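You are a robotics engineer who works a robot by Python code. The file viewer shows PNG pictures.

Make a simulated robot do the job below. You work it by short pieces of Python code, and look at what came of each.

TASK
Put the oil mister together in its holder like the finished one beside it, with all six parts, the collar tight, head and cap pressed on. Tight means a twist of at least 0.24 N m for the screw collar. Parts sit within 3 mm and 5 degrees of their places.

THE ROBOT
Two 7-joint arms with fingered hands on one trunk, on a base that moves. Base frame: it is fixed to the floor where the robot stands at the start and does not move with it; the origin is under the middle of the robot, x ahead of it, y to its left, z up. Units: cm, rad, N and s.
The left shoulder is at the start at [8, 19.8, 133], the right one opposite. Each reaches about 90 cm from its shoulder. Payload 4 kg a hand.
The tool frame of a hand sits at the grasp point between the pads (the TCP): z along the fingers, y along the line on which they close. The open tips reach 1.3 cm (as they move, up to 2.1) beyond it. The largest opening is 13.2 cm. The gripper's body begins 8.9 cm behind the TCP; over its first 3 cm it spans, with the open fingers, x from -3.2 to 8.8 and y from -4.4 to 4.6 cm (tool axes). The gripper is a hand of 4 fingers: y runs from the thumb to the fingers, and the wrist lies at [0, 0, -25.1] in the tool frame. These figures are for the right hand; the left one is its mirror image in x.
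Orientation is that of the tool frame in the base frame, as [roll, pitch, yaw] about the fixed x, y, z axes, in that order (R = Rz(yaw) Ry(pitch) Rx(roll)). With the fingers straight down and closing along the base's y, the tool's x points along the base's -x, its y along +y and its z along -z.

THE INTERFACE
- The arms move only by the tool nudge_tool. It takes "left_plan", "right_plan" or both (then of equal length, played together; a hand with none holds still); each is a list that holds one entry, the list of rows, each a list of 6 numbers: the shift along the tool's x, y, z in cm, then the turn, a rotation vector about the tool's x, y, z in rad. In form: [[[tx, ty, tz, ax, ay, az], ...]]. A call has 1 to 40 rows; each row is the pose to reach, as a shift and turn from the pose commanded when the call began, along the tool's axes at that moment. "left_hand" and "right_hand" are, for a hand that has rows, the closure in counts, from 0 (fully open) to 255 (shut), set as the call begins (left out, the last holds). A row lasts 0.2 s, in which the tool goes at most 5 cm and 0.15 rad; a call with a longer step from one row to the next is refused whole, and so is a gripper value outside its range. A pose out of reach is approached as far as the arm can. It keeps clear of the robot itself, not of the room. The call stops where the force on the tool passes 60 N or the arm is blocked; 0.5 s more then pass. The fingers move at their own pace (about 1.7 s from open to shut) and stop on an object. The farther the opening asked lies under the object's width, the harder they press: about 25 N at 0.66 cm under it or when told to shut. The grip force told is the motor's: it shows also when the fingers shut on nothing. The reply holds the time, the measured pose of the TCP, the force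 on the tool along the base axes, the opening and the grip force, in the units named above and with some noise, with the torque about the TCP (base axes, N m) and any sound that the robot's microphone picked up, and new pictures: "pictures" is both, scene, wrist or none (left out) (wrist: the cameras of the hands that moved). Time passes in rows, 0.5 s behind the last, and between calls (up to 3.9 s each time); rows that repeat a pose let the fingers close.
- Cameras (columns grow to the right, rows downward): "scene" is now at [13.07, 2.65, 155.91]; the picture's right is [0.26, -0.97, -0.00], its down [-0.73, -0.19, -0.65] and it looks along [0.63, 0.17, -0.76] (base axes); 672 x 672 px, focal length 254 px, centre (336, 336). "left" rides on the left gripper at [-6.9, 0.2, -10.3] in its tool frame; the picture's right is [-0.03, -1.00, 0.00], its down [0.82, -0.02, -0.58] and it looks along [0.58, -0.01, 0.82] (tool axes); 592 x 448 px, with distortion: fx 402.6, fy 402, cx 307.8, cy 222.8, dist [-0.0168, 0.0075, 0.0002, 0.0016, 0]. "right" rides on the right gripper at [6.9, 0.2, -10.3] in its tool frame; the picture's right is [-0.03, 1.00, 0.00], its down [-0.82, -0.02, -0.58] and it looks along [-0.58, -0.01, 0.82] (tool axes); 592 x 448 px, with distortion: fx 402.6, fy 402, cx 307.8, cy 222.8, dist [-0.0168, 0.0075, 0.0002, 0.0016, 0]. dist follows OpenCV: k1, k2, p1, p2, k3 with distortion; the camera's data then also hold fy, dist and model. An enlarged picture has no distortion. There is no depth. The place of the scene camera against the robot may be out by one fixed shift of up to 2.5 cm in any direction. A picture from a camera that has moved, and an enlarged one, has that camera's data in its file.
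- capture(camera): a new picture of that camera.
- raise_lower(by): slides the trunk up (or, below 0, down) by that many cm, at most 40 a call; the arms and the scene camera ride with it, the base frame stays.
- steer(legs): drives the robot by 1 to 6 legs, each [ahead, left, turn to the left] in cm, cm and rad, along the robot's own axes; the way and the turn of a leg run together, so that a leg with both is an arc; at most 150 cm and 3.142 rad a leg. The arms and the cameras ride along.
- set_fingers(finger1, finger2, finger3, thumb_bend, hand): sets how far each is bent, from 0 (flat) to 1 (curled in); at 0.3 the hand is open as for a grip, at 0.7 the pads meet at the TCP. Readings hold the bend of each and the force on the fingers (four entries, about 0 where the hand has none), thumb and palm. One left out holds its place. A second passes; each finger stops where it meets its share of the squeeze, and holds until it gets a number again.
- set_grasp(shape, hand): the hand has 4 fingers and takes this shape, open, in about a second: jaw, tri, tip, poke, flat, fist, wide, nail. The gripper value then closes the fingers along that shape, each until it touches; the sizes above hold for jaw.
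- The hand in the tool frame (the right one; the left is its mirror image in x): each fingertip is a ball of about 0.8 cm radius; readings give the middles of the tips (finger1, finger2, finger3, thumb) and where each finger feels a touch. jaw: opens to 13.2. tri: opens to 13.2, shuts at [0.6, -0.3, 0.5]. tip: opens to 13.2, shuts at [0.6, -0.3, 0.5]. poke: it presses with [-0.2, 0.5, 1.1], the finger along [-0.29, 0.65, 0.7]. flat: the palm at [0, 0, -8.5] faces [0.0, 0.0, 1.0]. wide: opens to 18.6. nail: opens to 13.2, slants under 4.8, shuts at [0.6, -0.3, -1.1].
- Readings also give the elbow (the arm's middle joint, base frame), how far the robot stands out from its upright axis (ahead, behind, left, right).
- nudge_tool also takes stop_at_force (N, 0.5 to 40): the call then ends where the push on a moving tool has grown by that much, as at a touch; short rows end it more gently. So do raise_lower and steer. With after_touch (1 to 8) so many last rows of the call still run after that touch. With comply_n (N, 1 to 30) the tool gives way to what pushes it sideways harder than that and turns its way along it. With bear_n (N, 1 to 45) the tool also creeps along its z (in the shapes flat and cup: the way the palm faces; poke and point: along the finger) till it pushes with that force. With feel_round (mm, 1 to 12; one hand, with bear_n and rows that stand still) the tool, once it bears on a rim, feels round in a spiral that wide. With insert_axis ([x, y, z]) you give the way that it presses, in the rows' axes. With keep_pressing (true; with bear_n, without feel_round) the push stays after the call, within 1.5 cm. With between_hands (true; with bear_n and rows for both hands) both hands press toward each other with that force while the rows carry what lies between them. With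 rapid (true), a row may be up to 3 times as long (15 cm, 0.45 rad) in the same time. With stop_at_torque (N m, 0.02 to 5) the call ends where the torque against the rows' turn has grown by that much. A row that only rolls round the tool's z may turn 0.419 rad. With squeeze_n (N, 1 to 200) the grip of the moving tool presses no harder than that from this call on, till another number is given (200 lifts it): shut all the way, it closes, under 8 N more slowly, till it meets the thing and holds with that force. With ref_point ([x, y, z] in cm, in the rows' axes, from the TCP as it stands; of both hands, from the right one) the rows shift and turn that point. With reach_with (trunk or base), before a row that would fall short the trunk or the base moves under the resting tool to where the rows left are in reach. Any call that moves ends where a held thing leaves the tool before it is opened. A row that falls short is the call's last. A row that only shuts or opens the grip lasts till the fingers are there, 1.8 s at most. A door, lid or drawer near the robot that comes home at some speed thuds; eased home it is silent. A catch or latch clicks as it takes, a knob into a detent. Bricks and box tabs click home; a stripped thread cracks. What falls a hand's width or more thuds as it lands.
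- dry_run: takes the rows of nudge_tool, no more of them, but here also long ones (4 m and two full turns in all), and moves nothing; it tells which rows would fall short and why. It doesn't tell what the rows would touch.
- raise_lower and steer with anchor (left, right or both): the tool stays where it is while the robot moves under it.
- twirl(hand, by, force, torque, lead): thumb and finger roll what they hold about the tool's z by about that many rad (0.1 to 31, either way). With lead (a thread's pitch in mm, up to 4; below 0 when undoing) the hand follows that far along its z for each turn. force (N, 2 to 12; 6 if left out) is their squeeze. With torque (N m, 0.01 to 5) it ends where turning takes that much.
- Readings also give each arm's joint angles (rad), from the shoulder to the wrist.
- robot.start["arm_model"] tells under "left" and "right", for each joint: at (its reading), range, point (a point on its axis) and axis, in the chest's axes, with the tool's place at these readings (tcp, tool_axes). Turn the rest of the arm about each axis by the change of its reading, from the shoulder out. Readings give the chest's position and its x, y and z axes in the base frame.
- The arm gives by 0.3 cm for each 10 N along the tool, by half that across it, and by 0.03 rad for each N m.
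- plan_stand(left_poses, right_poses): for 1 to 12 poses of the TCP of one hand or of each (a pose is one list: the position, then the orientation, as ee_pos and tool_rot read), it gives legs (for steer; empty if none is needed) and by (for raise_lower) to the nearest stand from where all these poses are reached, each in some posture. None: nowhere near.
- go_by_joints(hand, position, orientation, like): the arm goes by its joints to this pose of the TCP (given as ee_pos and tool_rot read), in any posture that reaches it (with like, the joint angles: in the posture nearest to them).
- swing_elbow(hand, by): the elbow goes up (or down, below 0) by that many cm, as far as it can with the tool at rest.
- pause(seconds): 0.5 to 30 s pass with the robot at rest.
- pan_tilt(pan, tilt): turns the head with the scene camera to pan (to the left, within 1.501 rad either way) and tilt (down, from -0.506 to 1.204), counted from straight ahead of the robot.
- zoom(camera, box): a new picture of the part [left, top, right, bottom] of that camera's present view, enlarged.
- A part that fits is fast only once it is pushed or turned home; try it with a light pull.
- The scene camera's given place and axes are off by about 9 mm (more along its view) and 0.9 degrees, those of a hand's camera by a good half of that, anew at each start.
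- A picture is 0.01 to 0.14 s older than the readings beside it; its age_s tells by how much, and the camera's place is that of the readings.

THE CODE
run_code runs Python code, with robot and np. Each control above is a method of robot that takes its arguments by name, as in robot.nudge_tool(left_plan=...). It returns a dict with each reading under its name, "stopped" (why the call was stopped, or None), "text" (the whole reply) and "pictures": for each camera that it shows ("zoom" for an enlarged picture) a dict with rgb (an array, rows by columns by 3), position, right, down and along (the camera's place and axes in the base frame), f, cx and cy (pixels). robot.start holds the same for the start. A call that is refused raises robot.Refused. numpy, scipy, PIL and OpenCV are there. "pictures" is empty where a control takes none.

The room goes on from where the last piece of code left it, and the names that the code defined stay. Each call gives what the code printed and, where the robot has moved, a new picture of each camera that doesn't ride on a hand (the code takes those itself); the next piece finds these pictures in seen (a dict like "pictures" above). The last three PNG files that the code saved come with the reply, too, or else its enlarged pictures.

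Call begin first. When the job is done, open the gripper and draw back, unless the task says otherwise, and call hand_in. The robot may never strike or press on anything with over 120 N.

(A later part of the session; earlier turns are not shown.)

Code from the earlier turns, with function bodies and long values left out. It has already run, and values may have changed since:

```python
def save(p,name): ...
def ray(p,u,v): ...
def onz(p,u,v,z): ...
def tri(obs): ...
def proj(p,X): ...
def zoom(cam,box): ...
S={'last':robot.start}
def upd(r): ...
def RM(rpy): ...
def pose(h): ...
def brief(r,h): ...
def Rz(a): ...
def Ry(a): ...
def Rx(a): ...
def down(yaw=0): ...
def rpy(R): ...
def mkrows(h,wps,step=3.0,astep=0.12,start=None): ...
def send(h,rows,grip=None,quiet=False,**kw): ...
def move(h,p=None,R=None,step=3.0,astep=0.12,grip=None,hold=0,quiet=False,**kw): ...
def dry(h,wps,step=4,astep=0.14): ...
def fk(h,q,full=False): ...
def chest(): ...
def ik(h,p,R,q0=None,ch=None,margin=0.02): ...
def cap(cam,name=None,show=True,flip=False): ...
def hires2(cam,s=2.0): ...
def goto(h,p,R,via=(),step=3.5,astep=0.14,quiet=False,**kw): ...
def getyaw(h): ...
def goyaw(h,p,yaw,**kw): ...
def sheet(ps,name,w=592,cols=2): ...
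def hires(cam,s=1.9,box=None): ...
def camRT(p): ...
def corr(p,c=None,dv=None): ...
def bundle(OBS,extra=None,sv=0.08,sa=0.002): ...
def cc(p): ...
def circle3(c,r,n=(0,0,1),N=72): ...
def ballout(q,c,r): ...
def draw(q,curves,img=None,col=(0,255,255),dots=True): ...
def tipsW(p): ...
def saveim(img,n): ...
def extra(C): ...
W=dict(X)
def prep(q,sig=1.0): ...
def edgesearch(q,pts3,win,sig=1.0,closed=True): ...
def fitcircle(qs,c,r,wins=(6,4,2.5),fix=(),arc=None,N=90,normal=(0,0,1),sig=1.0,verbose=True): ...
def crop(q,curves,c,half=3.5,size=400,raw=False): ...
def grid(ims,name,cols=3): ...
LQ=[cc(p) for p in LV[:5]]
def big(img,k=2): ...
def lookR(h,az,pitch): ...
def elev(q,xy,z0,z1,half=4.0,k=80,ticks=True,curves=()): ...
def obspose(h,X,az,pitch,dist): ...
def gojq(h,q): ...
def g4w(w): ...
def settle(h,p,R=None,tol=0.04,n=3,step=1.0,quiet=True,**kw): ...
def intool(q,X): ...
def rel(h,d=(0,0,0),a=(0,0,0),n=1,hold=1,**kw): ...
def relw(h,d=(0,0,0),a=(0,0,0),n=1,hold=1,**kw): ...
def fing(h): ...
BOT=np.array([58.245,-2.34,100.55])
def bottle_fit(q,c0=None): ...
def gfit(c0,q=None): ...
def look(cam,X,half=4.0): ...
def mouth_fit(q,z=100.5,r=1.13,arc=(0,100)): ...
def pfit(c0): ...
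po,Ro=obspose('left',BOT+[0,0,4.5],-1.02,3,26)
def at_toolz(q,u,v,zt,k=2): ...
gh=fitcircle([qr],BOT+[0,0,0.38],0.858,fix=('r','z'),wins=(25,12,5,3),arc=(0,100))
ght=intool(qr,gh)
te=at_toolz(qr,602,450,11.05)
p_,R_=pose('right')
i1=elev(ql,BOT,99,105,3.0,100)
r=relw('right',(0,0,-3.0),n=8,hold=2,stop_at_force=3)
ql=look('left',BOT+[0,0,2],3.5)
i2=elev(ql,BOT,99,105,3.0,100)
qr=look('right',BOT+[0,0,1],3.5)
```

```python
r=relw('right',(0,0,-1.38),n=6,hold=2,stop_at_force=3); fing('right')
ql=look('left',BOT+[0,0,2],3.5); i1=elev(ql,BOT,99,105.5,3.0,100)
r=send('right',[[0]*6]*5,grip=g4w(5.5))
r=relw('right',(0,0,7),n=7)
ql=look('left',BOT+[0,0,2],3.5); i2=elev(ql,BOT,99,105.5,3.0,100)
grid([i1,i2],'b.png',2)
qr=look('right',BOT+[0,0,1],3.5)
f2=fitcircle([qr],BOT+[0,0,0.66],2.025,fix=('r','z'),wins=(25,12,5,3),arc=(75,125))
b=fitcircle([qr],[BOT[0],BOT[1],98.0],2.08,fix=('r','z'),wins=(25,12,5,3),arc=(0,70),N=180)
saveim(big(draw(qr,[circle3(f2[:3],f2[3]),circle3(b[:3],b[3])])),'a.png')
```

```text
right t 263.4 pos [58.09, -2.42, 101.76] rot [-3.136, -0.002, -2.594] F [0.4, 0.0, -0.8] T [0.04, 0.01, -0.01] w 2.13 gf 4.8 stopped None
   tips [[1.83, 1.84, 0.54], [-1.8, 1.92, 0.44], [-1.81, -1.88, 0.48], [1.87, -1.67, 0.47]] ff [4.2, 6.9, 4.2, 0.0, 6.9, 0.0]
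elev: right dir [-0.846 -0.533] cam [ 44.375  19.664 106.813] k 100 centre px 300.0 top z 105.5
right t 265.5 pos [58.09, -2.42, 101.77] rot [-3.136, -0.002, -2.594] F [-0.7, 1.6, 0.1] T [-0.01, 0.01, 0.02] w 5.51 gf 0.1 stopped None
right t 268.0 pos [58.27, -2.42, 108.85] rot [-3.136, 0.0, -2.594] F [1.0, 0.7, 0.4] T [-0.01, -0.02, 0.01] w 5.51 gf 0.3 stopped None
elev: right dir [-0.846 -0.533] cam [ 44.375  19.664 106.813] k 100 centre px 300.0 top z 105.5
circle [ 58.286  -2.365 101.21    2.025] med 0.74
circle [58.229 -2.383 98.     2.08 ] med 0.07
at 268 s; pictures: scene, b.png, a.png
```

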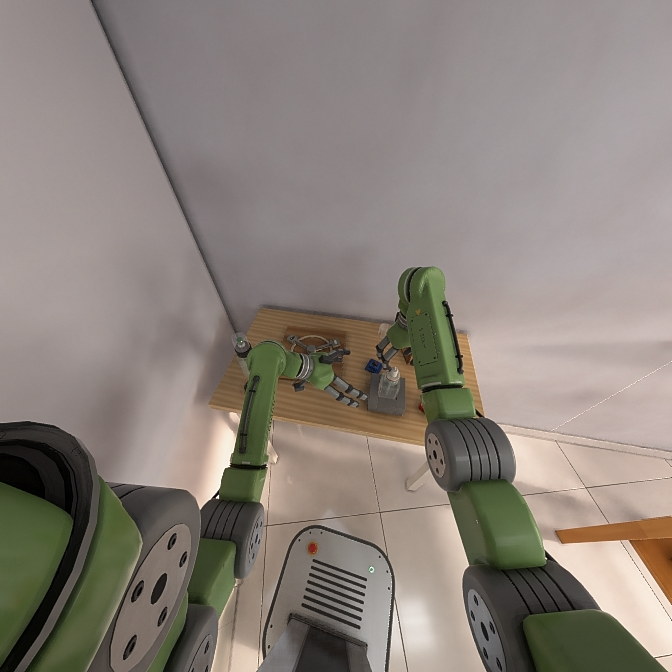

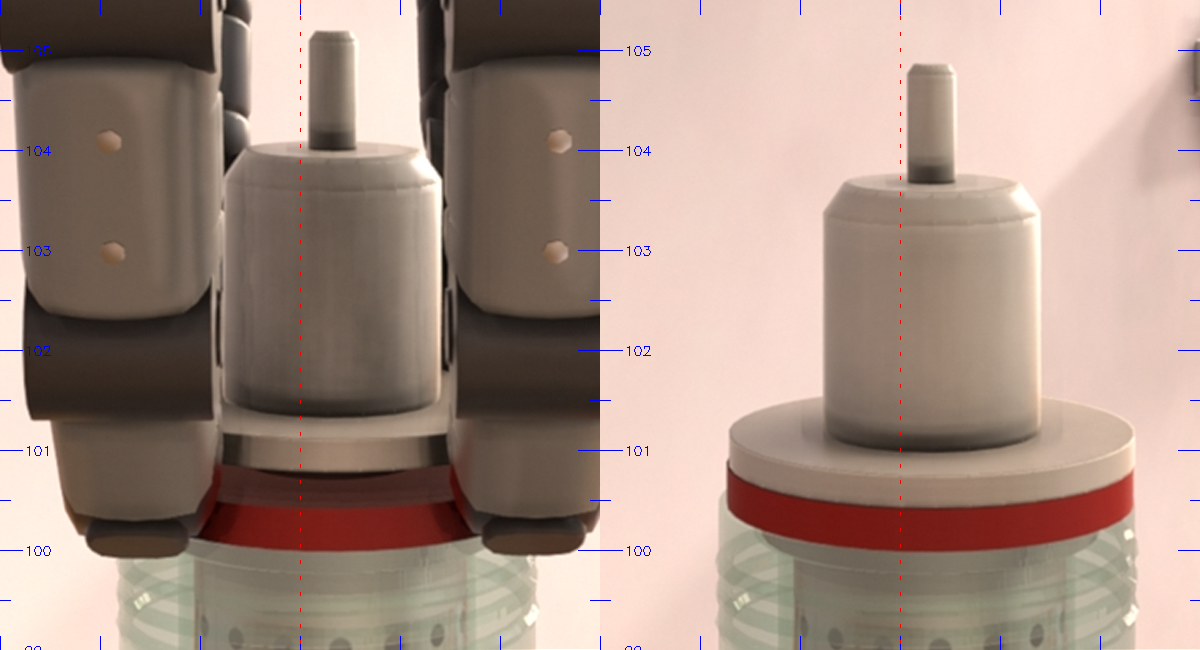

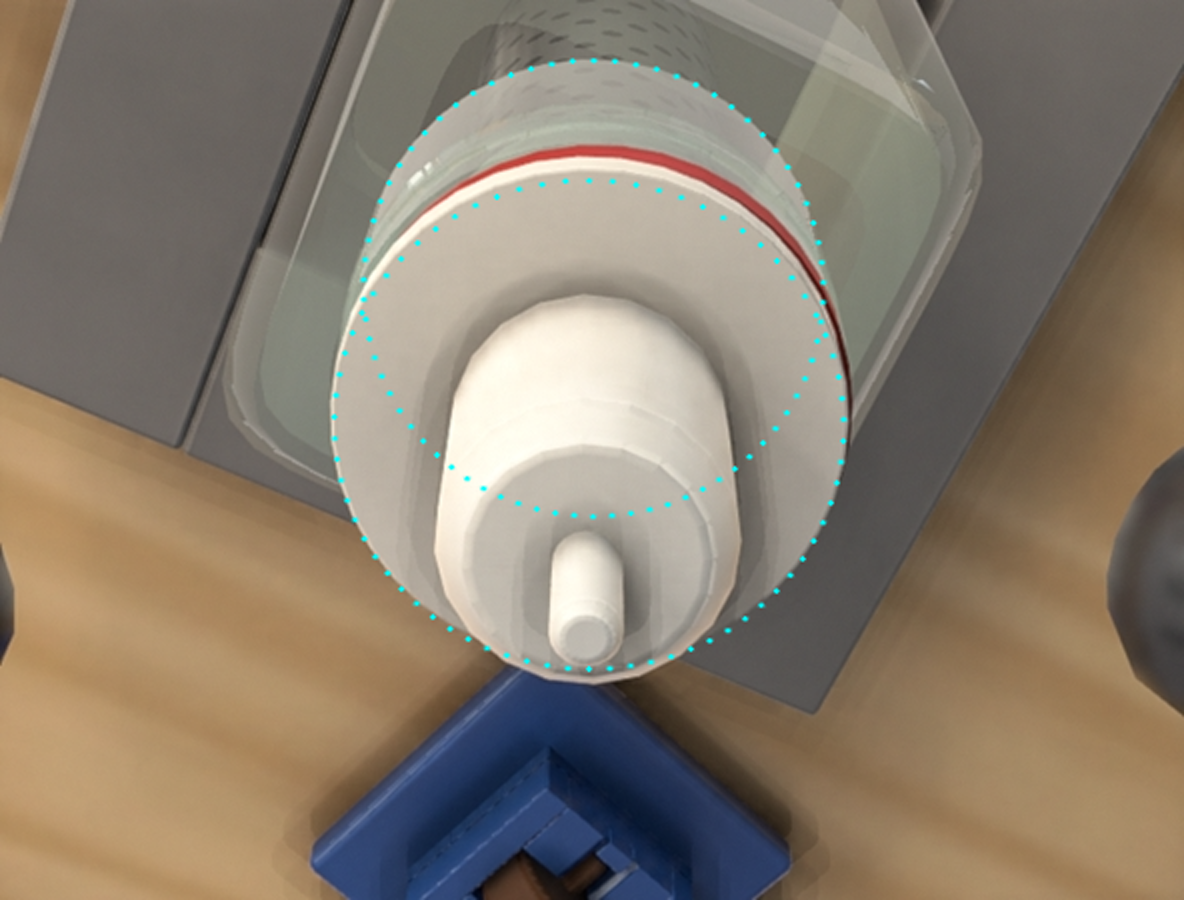

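```python
r=relw('right',(0,0,3),n=2)
r=goto('right',(60,-18,112),down(0.64),grip=0)
r=goto('left',(52,24,111),down(2.6),via=[((50,16,108),lookR('left',-0.9,20))])
print(S['last']['left_joint angles'])
q0=np.array(S['last']['right_joint angles']); print(q0)
c,Cc=chest()
pt,Rt=obspose('right',BOT+[0,0,3],0.95,20,33)
qt,e=ik('right',pt,Rt,q0=np.array([0.2,-0.49,1.3,1.2,1.44,-2.29,-1.8])); print(pt,qt,e)
for a in np.linspace(0,1,9):
    q=q0+(qt-q0)*a; Pp,R,pts=fk('right',q,True); print(round(a,2),q,(c+Cc@Pp).round(1),R[:,2].round(2))
```

```text
right t 269.0 pos [58.16, -2.41, 111.78] rot [-3.136, -0.002, -2.594] F [0.0, 0.4, 0.7] T [-0.04, 0.0, 0.0] w 5.51 gf 0.0 stopped None
right t 270.4 pos [60.08, -18.14, 111.97] rot [3.132, 0.0, -2.499] F [-0.4, -0.6, 0.6] T [0.02, -0.02, 0.02] w 13.2 gf 0.1 stopped None
left t 272.7 pos [51.93, 24.19, 110.99] rot [3.138, 0.001, -0.538] F [-0.3, 0.5, -0.4] T [0.0, -0.03, -0.02] w 13.13 gf 0.0 stopped None
[0.098, -0.119, 1.473, 0.658, 1.152, -2.698, -1.063]
[-0.024  0.323  1.161  0.464  2.133  2.536 -0.052]
[ 47.094 -18.277 110.357] [ 0.325 -0.63   1.347  1.357  1.436 -2.291 -1.778] 1.4653075748078301e-05
0.0 [-0.024  0.323  1.161  0.464  2.133  2.536 -0.052] [ 60.1 -18.2 112.1] [ 0.  0. -1.]
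0.12 [ 0.02   0.204  1.184  0.576  2.046  1.933 -0.268] [ 66.2 -32.  114.7] [ 0.32 -0.46 -0.83]
0.25 [ 0.063  0.085  1.208  0.687  1.959  1.329 -0.483] [ 71.1 -39.9 124. ] [ 0.6  -0.69 -0.4 ]
0.38 [ 0.107 -0.034  1.231  0.799  1.872  0.726 -0.699] [ 73.4 -39.5 135. ] [ 0.79 -0.6   0.08]
0.5 [ 0.15  -0.153  1.254  0.911  1.785  0.122 -0.915] [ 73.  -31.9 142. ] [ 0.88 -0.24  0.4 ]
0.62 [ 0.194 -0.272  1.277  1.022  1.698 -0.481 -1.13 ] [ 70.  -21.3 141.4] [0.88 0.24 0.41]
0.75 [ 0.238 -0.392  1.301  1.134  1.61  -1.085 -1.346] [ 64.7 -13.2 133.2] [0.79 0.6  0.1 ]
0.88 [ 0.281 -0.511  1.324  1.245  1.523 -1.688 -1.562] [ 56.9 -11.9 121. ] [ 0.61  0.7  -0.39]
1.0 [ 0.325 -0.63   1.347  1.357  1.436 -2.291 -1.778] [ 47.1 -18.3 110.4] [ 0.34  0.46 -0.82]
at 273 s; pictures: scene
```

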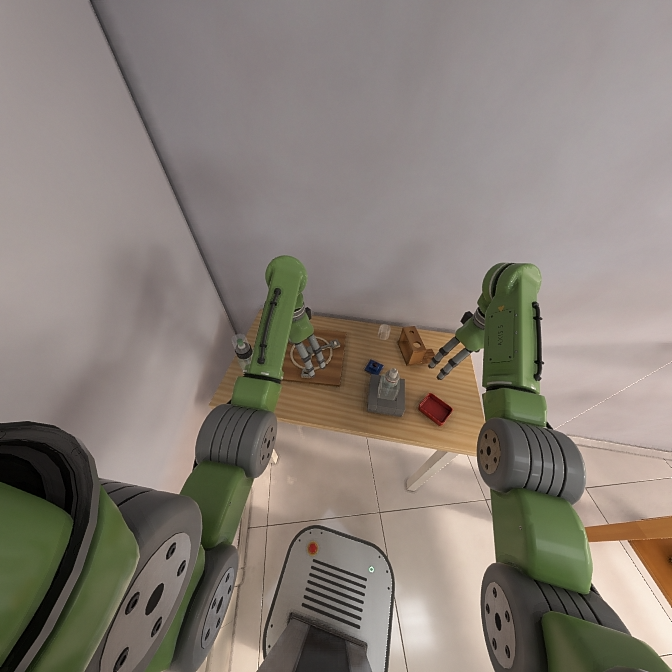

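```python
for a in [0.3,0.7,1.0]:
    r=gojq('right',q0+(qt-q0)*a)
    if r['stopped']: break
def getyaw(h):
    p,R=pose(h); a=np.arctan2(-R[1,0],-R[0,0]); q=S['last'][h+'_joint angles']
    if h=='left': est=q[6]+(2.94 if q[5]>0 else 3.55)
    else: est=(0.41 if q[5]>0 else -0.41)-q[6]
    return a+2*np.pi*np.round((est-a)/(2*np.pi))
COL=np.array([48.69,42.65,89.5])
r=goyaw('left',(45,36,106),3.68,grip=g4w(6.0))
r=goto('left',(46.5,41.0,101),down(3.68))
upd(robot.pause(seconds=0.5))
p=hires('left',2.2,[80,0,520,300]); qc=corr(p); save(p,'a.png')
```

```text
right t 275.6 pos [72.35, -40.75, 128.48] rot [-2.022, -1.078, -1.956] F [0.2, -0.9, -0.3] T [-0.02, 0.0, 0.03] w 13.14 gf 0.0 stopped None
   q [0.082, 0.051, 1.182, 0.77, 1.932, 1.103, -0.593]
right t 278.2 pos [66.85, -15.75, 137.31] rot [1.308, 0.322, 2.013] F [-0.4, -0.1, 0.5] T [0.0, -0.01, 0.03] w 13.14 gf 0.0 stopped None
   q [0.22, -0.405, 1.41, 0.991, 1.684, -0.833, -1.325]
right t 280.4 pos [46.76, -18.09, 110.32] rot [3.137, 0.612, -2.197] F [-0.6, 0.1, 0.1] T [0.01, 0.02, -0.01] w 13.14 gf 0.0 stopped None
   q [0.328, -0.674, 1.424, 1.325, 1.438, -2.29, -1.775]
left t 282.4 pos [45.0, 36.05, 105.93] rot [3.135, 0.002, 0.542] F [0.2, 0.1, -1.1] T [-0.01, -0.01, -0.01] w 6.0 gf 0.0 stopped None
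left t 283.5 pos [46.55, 41.07, 100.97] rot [-3.138, 0.004, 0.537] F [0.2, 0.4, -0.1] T [-0.03, 0.02, -0.03] w 6.01 gf 0.1 stopped None
at 284 s; pictures: scene, a.png
```

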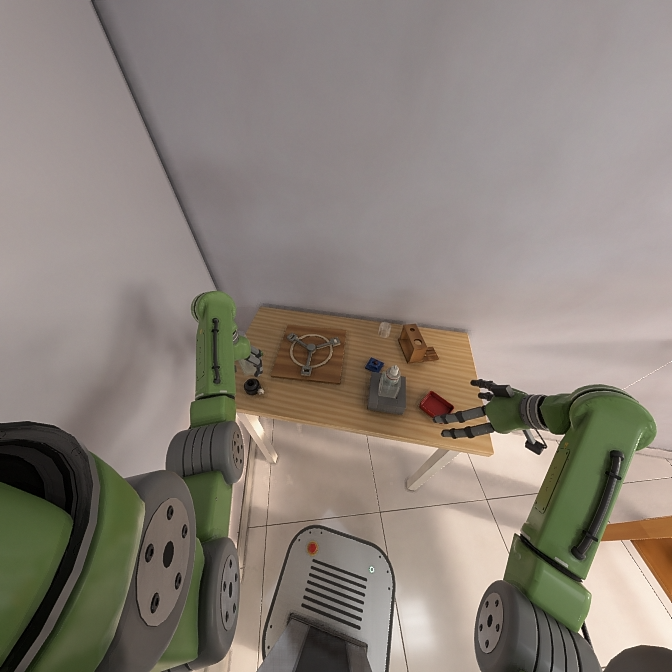

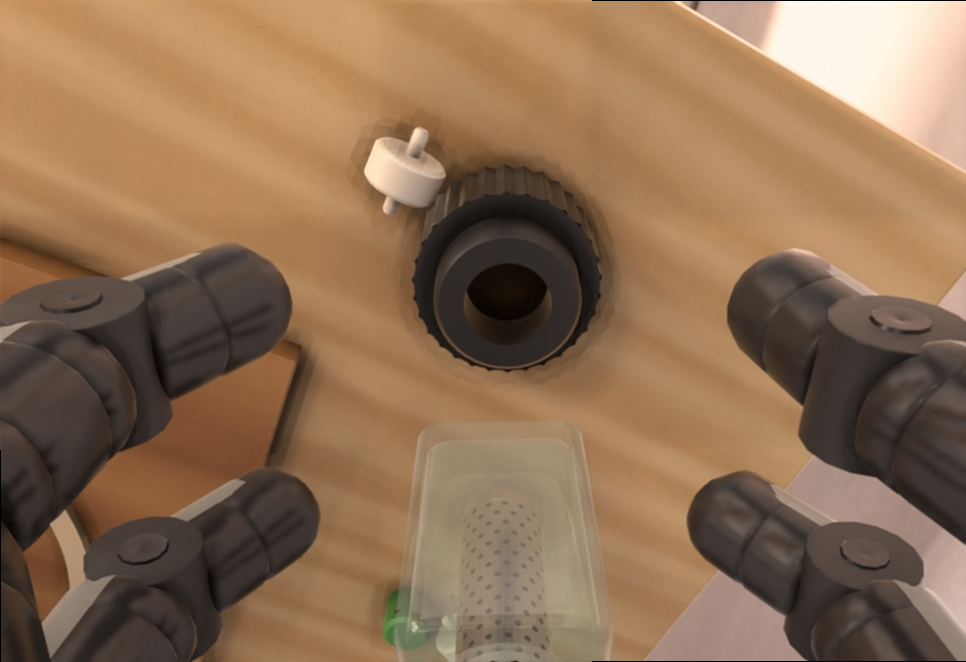

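```python
c0=onz(qc,507,304,89.55)
ci=fitcircle([qc]+[LQ[i] for i in (0,1,2)],c0,1.13,wins=(8,5,3)); 
ci1=fitcircle([qc],ci[:3],ci[3],fix=('r','z'),wins=(8,5,3))
rol=tri([(qc,404,172),(LQ[0],756,275),(LQ[1],719,342),(LQ[4],404,245)]); print('roller',rol, rol[0]-ci[:3])
d=rol[0]-ci[:3]; print(np.hypot(d[0],d[1]),np.arctan2(d[1],d[0]))
rol2=tri([(LQ[0],528,439),(LQ[1],422,294),(LQ[2],696,332)]); print('roller2',rol2)
hd=fitcircle([LQ[i] for i in (0,1,2,3)],W['head']+[0,0,0.2],0.72,wins=(3,2.5,2))
mh=fitcircle([LQ[i] for i in (0,1,2,4)],W['mhead']+[0,0,0.3],0.72,wins=(3,2.5,2))
grid([crop(q,[circle3(ci[:3],ci[3]),circle3(ci[:3]-[0,0,1.2],2.61),circle3(ci[:3]-[0,0,3.75],2.61)],ci[:3],5) for q in [qc]+LQ[:2]]+[crop(q,[circle3(hd[:3],hd[3])],hd[:3],4) for q in LQ[:3]],'a.png')
```

```text
circle [48.851 42.537 89.942  1.133] med 0.48
circle [48.869 42.538 89.942  1.133] med 0.2
roller (array([47.732, 38.744, 87.942]), [0.11, 0.1, 0.04, 0.11]) [-1.119 -3.793 -2.   ]
3.954356027428647 -1.8576637666745701
roller2 (array([61.725, 48.761, 87.778]), [0.0, 0.05, 0.05])
circle [62.901 46.936 87.486  0.863] med 0.23
circle [ 56.128  47.094 103.72    0.764] med 0.11
at 284 s; pictures: a.png
```

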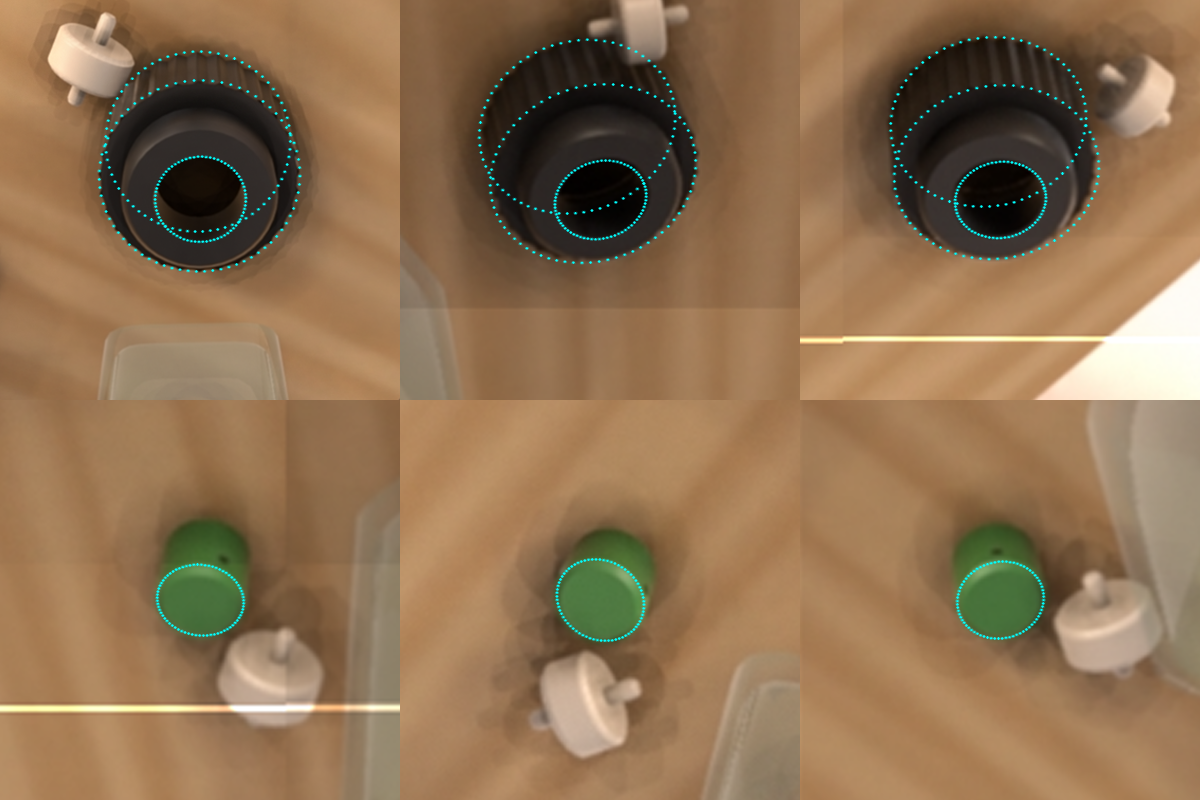

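```python
q=look('right',[52,44,88],7); saveim(big(q['rgb'][::-1,::-1]),'a.png')
q=look('scene',[52,43,88],4); saveim(q['rgb'],'b.png')
q=look('left',rol[0],2.5); saveim(big(q['rgb']),'c.png')
```

```text
at 284 s; pictures: a.png, b.png, c.png
```

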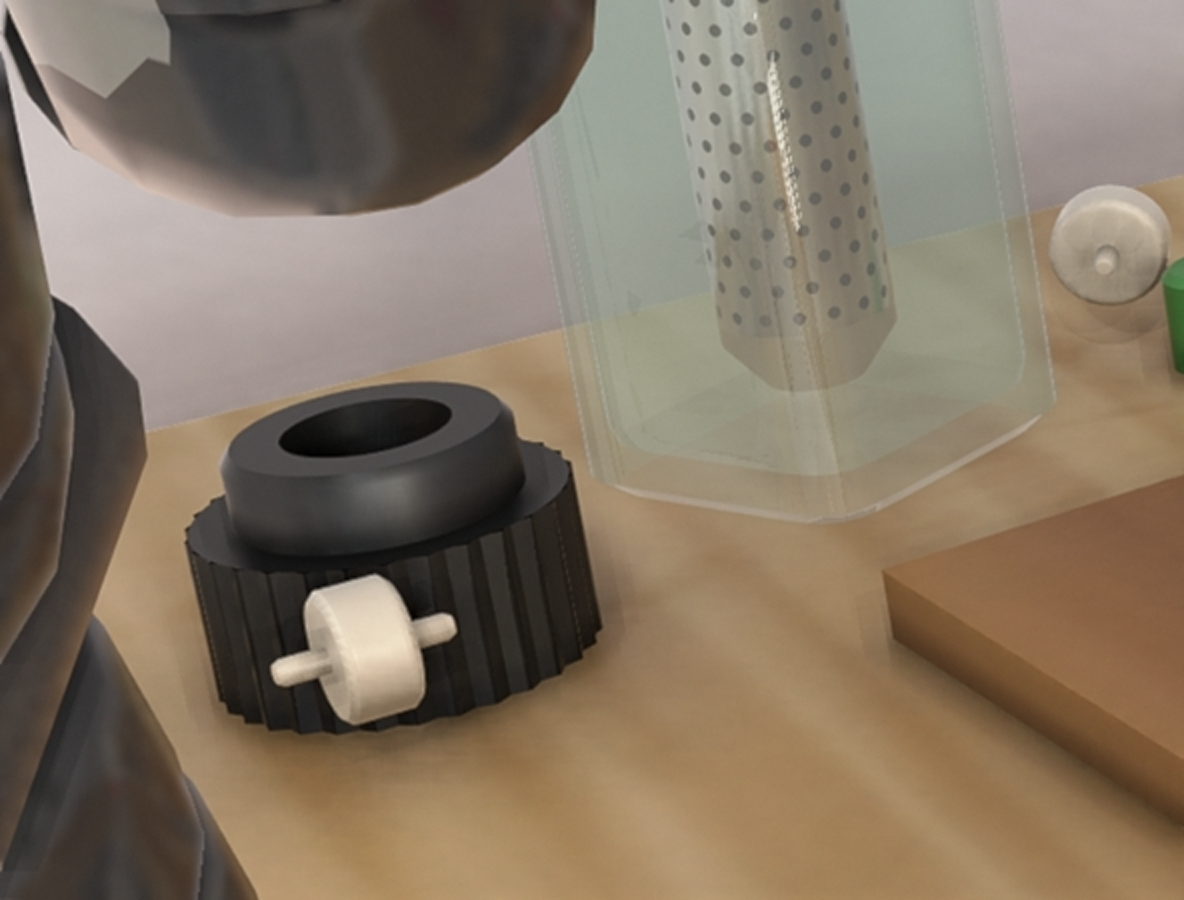

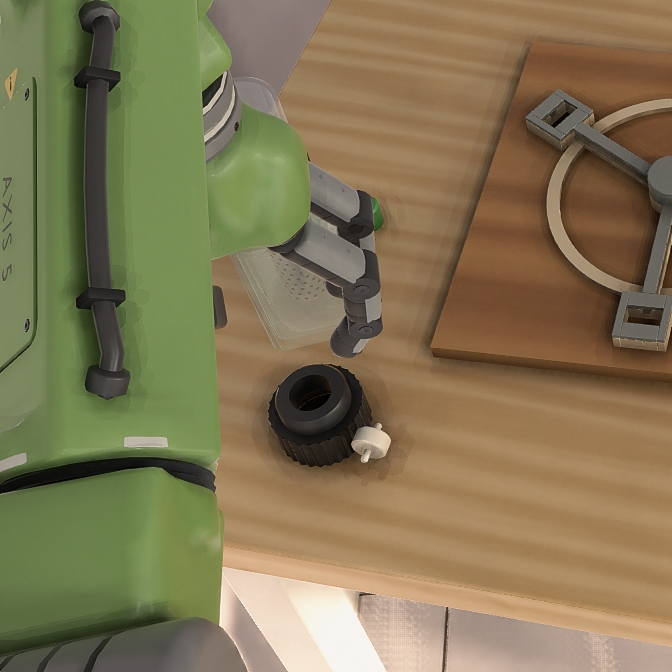

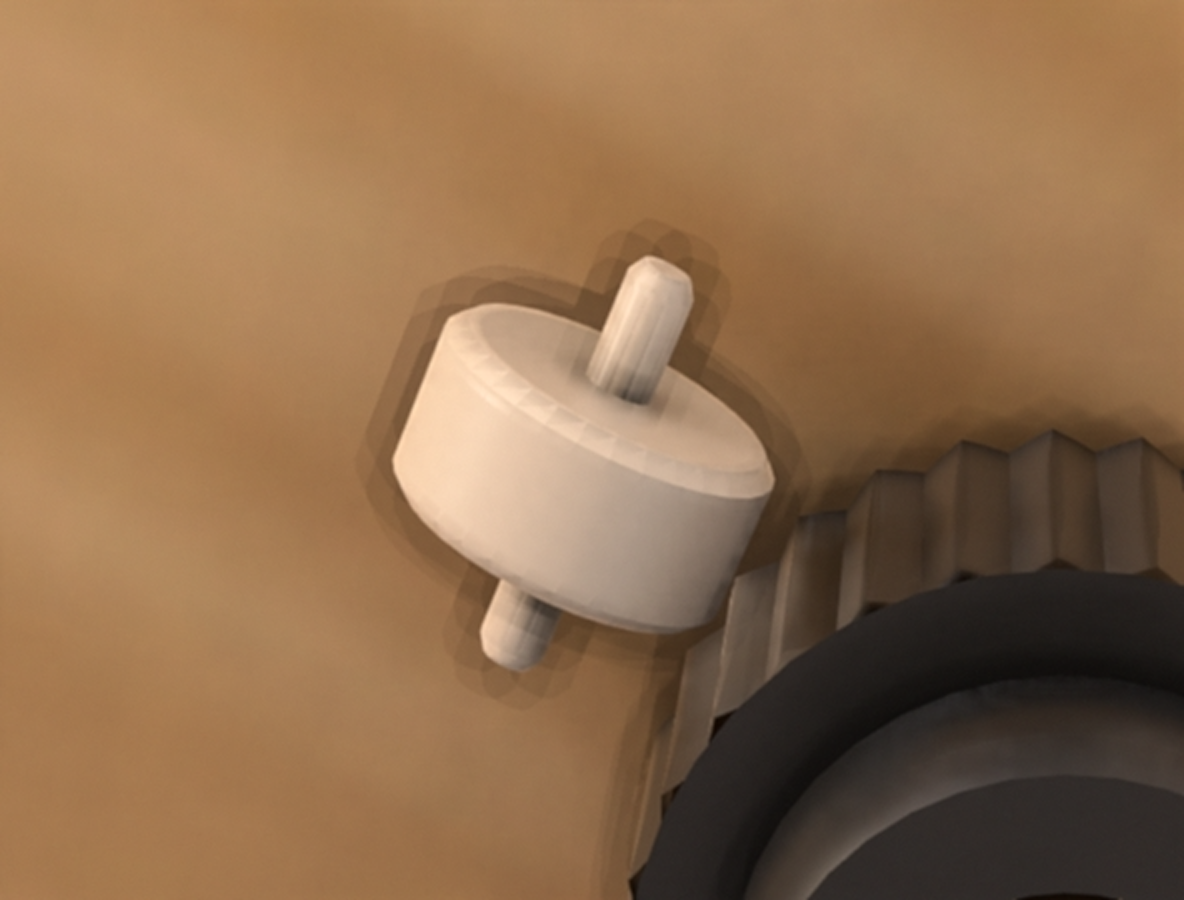

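```python
COL=np.array([48.86,42.54,89.94])
r=goto('left',(47.8,41.8,99),down(4.14),step=1.0,astep=0.08,stop_at_force=4)
r=send('left',[[0]*6]*3,grip=g4w(5.8))
r=goto('left',(48.7,42.44,93),down(4.14),step=1.0,stop_at_force=3)
upd(robot.pause(seconds=0.5))
def cfit(c0,half=4.5):
    q=look('left',c0,half)
    g=fitcircle([q],c0,1.133,fix=('r',),wins=(25,12,5,3)); print('in tool',intool(q,g)); return g,q
g,q=cfit(COL)
saveim(big(draw(q,[circle3(g[:3],g[3]),circle3(g[:3]-[0,0,1.2],2.61),circle3(g[:3]-[0,0,3.75],2.61)])),'a.png')
q=look('right',[52,44,93],10); saveim(big(q['rgb'][::-1,::-1]),'b.png')
```

```text
left t 285.7 pos [47.65, 41.59, 99.09] rot [-3.137, -0.001, 0.996] F [0.7, 0.1, 0.0] T [-0.02, -0.05, -0.01] w 6.01 gf 0.2 stopped None
left t 286.4 pos [47.64, 41.59, 99.1] rot [-3.137, -0.001, 0.994] F [-0.3, -0.4, -0.7] T [-0.05, 0.02, -0.02] w 5.77 gf 0.2 stopped None
left t 289.4 pos [48.75, 42.59, 92.85] rot [-3.141, -0.003, 0.992] F [-0.2, 0.3, -0.6] T [0.02, -0.01, 0.03] w 5.77 gf 0.0 stopped None
circle [48.758 42.564 90.198  1.133] med 0.05
in tool [-0.041  0.117  2.839]
at 290 s; pictures: scene, a.png, b.png
```

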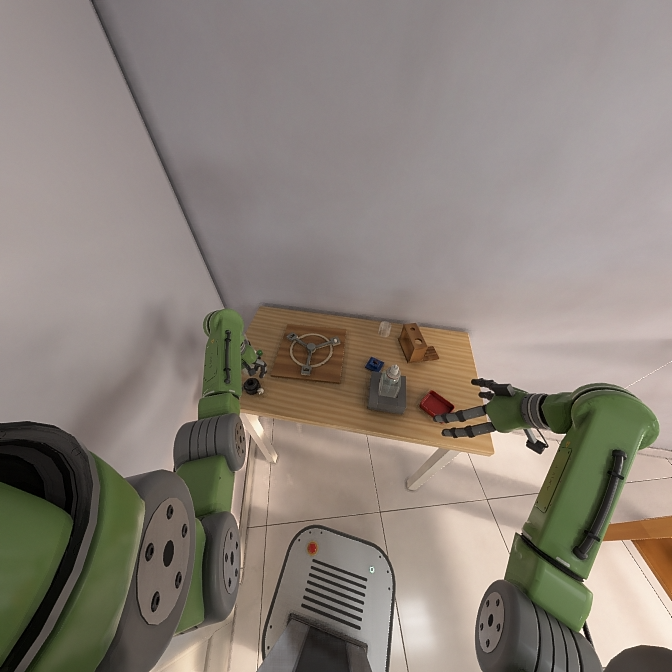

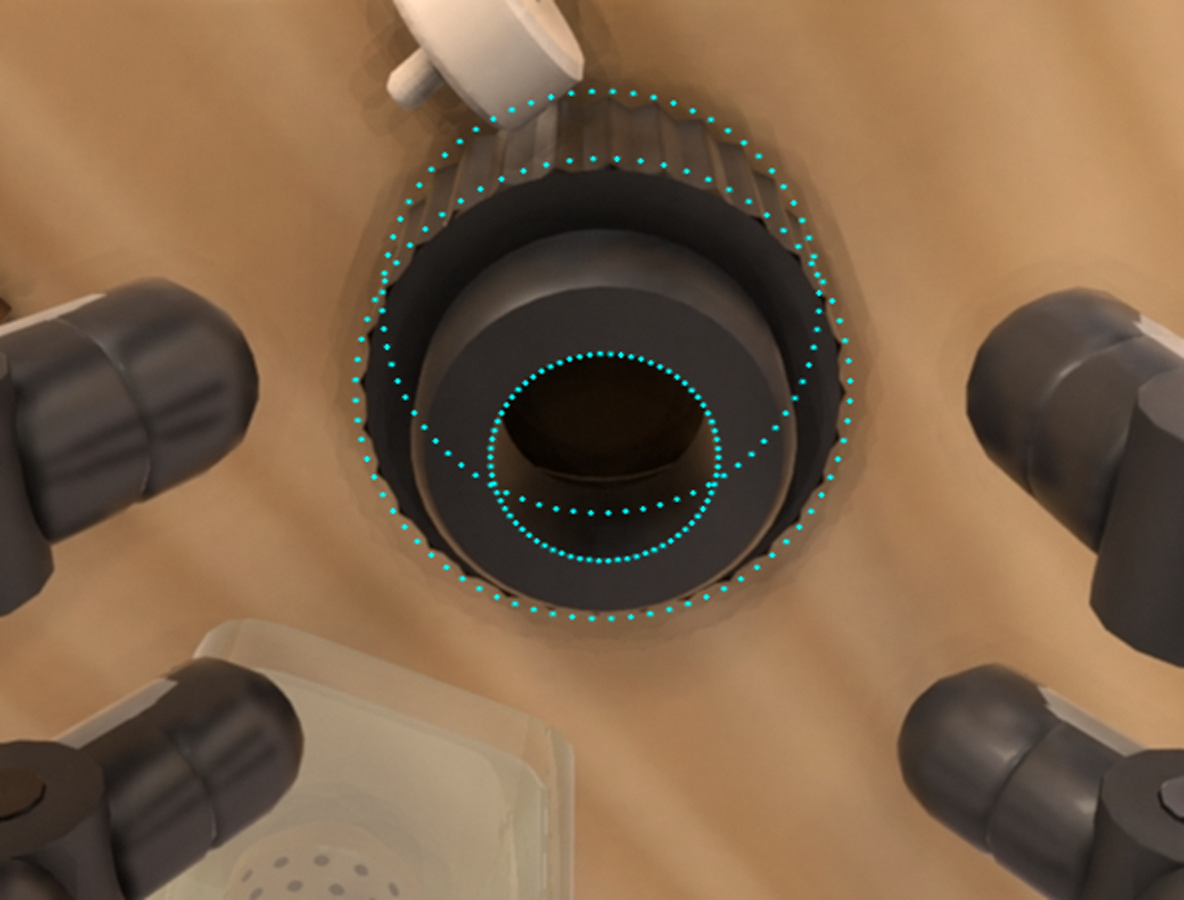

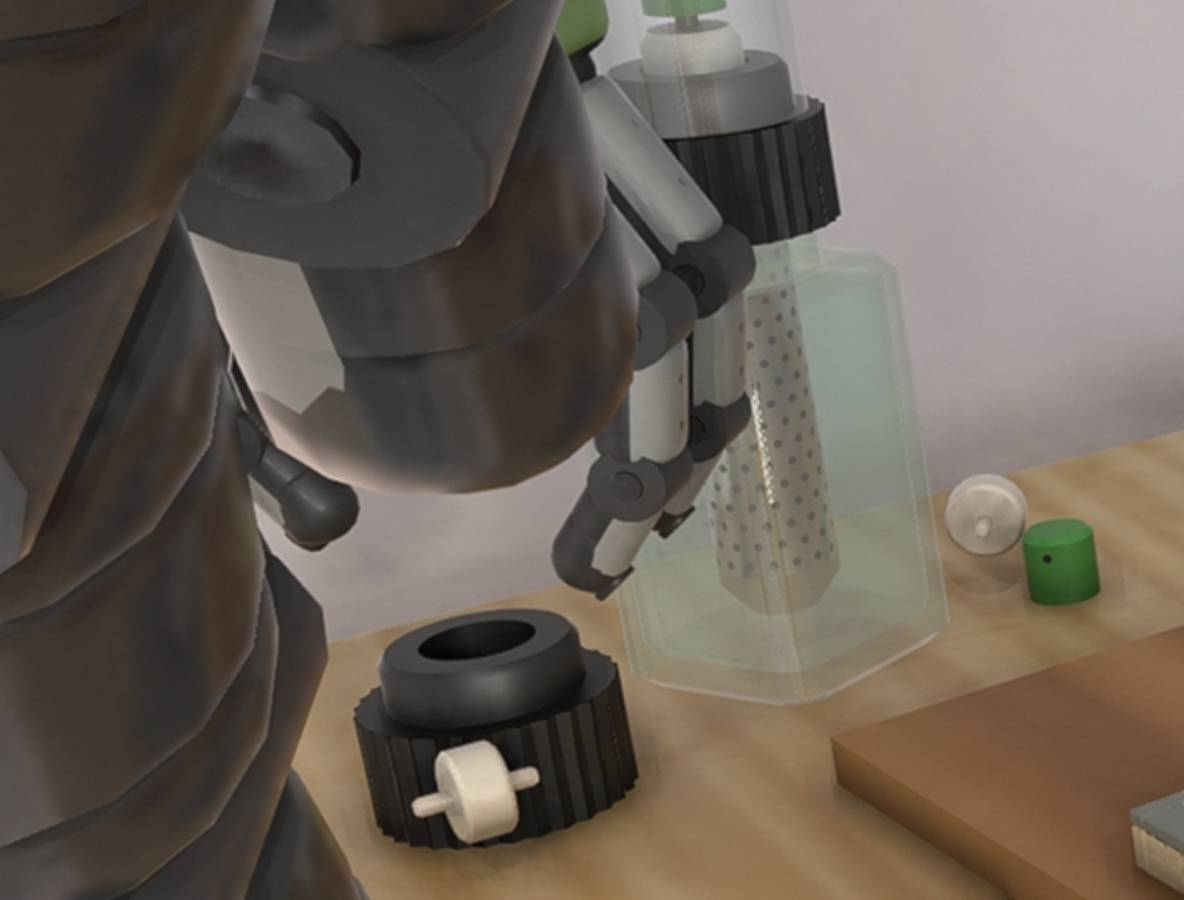

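```python
r=rel('left',(0.06,0.08,4.75),n=10,hold=2,stop_at_force=3)
def cfit(c0,half=4.5):
    q=look('left',c0,half)
    g=fitcircle([q],c0,1.155,fix=('r',),wins=(25,12,5,3)); print('in tool',intool(q,g)); return g,q
g,q=cfit(COL,5); fing('left')
saveim(big(draw(q,[circle3(g[:3],g[3]),circle3(g[:3]-[0,0,1.2],2.61),circle3(g[:3]-[0,0,3.75],2.61)]+[ballout(q,c,0.8) for c in tipsW(q)])),'a.png')
q=look('right',[52,44,93],10); saveim(big(q['rgb'][::-1,::-1]),'b.png')
```

```text
left t 292.4 pos [49.03, 42.58, 88.28] rot [-3.141, -0.003, 0.992] F [-0.9, 0.0, 0.3] T [-0.01, 0.0, 0.04] w 5.77 gf 0.1 stopped None
circle [48.79  42.717 89.792  1.155] med 0.01
in tool [ 0.122 -0.078 -1.503]
   tips [[-1.8, 3.57, 0.47], [1.83, 3.53, 0.53], [1.8, -3.55, 0.48], [-1.79, -3.7, 0.48]] ff [0.0, 0.0, 0.1, 0.0, 0.0, 0.0]
at 292 s; pictures: scene, a.png, b.png
```

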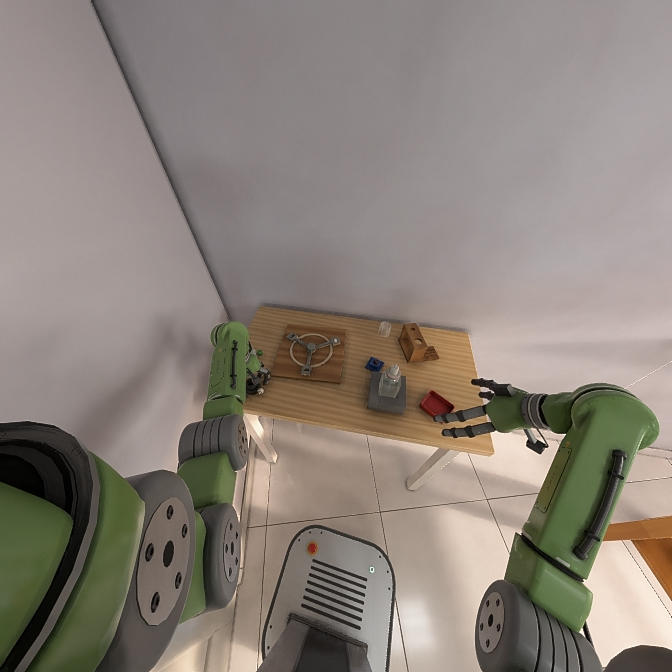

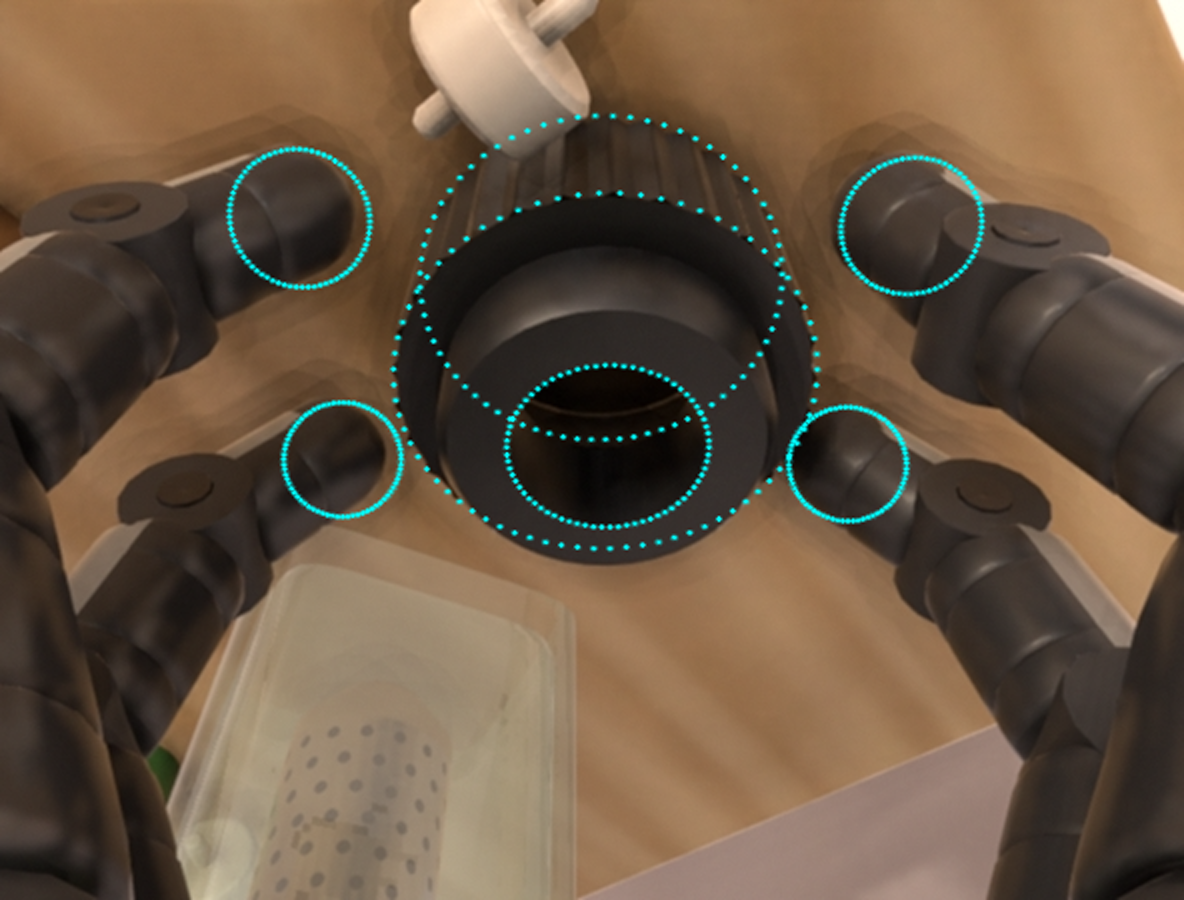

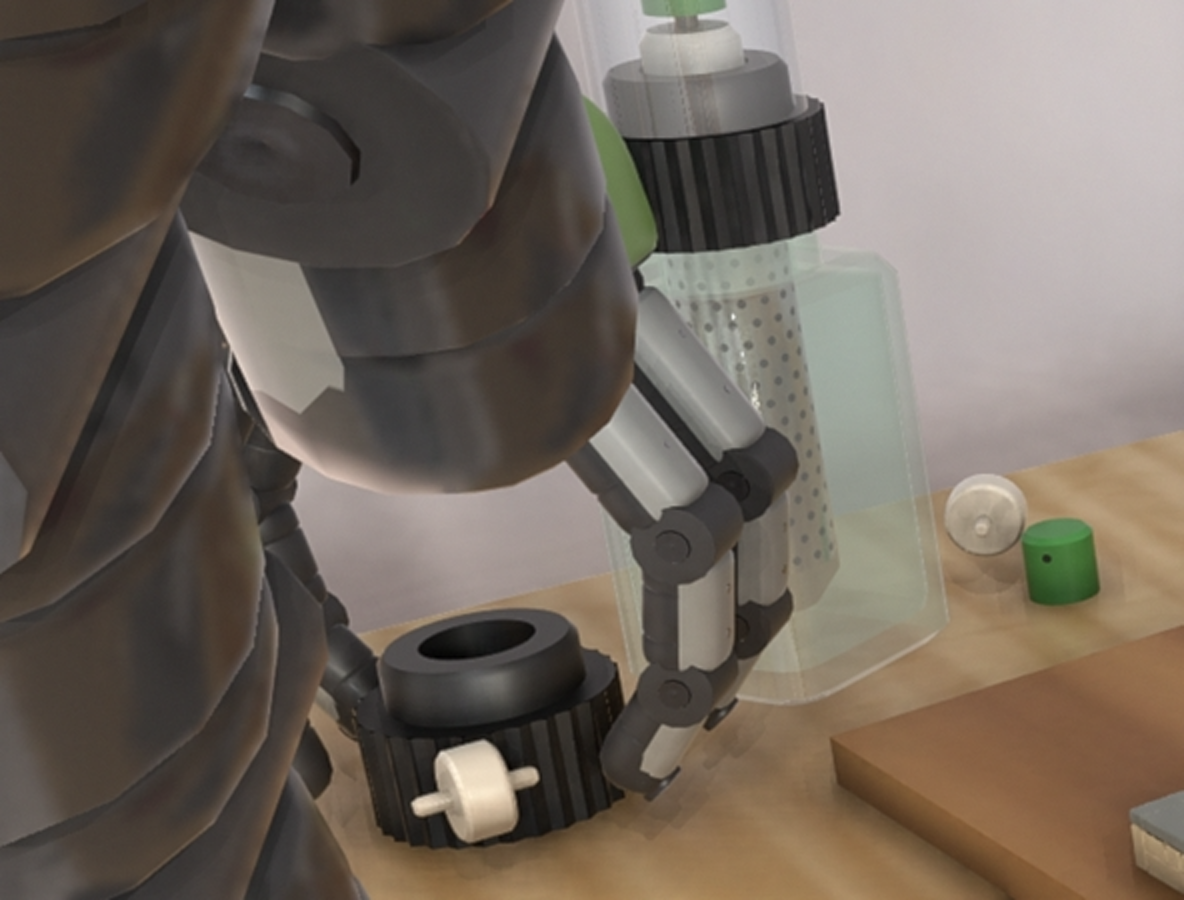

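```python
r=rel('left',(0.1,-0.17,0.28),n=1,hold=2,stop_at_force=3)
g,q=cfit(COL,5)
r=send('left',[[0]*6]*10,grip=255,squeeze_n=7); fing('left')
g,q=cfit(COL,5)
saveim(big(draw(q,[circle3(g[:3],g[3])])),'a.png')
r=relw('left',(0,0,4),n=8,stop_at_force=4); fing('left')
g,q=cfit(COL+[0,0,4],5)
saveim(big(draw(q,[circle3(g[:3],g[3])])),'c.png')
q=look('right',[52,44,93],10); saveim(big(q['rgb'][::-1,::-1]),'b.png')
```

```text
left t 293.2 pos [48.67, 42.76, 87.91] rot [3.14, -0.003, 0.992] F [0.7, -0.8, -0.1] T [-0.02, 0.05, 0.0] w 5.77 gf 0.0 stopped None
circle [48.744 42.739 89.725  1.155] med 0.0
in tool [ 0.065  0.165 -1.828]
left t 296.1 pos [48.68, 42.78, 87.93] rot [-3.141, -0.003, 0.992] F [0.0, -0.6, 0.4] T [-0.01, -0.01, 0.02] w 3.71 gf 6.9 stopped None
   tips [[-1.86, 2.53, 0.49], [1.8, 2.6, 0.51], [1.86, -2.5, 0.52], [-1.92, -2.57, 0.53]] ff [5.4, 6.3, 5.0, 0.0, 6.0, 0.0]
circle [48.73  42.755 89.775  1.155] med 0.01
in tool [ 0.046  0.148 -1.856]
left t 298.1 pos [48.82, 42.83, 91.92] rot [3.136, -0.001, 0.996] F [0.0, 0.6, -0.4] T [-0.02, 0.0, -0.03] w 3.71 gf 6.8 stopped None
   tips [[-1.86, 2.53, 0.49], [1.8, 2.6, 0.51], [1.86, -2.5, 0.52], [-1.92, -2.57, 0.53]] ff [5.5, 6.1, 5.2, 0.1, 6.1, 0.0]
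circle [48.801 42.809 93.969  1.155] med 0.01
in tool [ 0.012  0.15  -1.895]
at 298 s; pictures: scene, a.png, c.png, b.png
```

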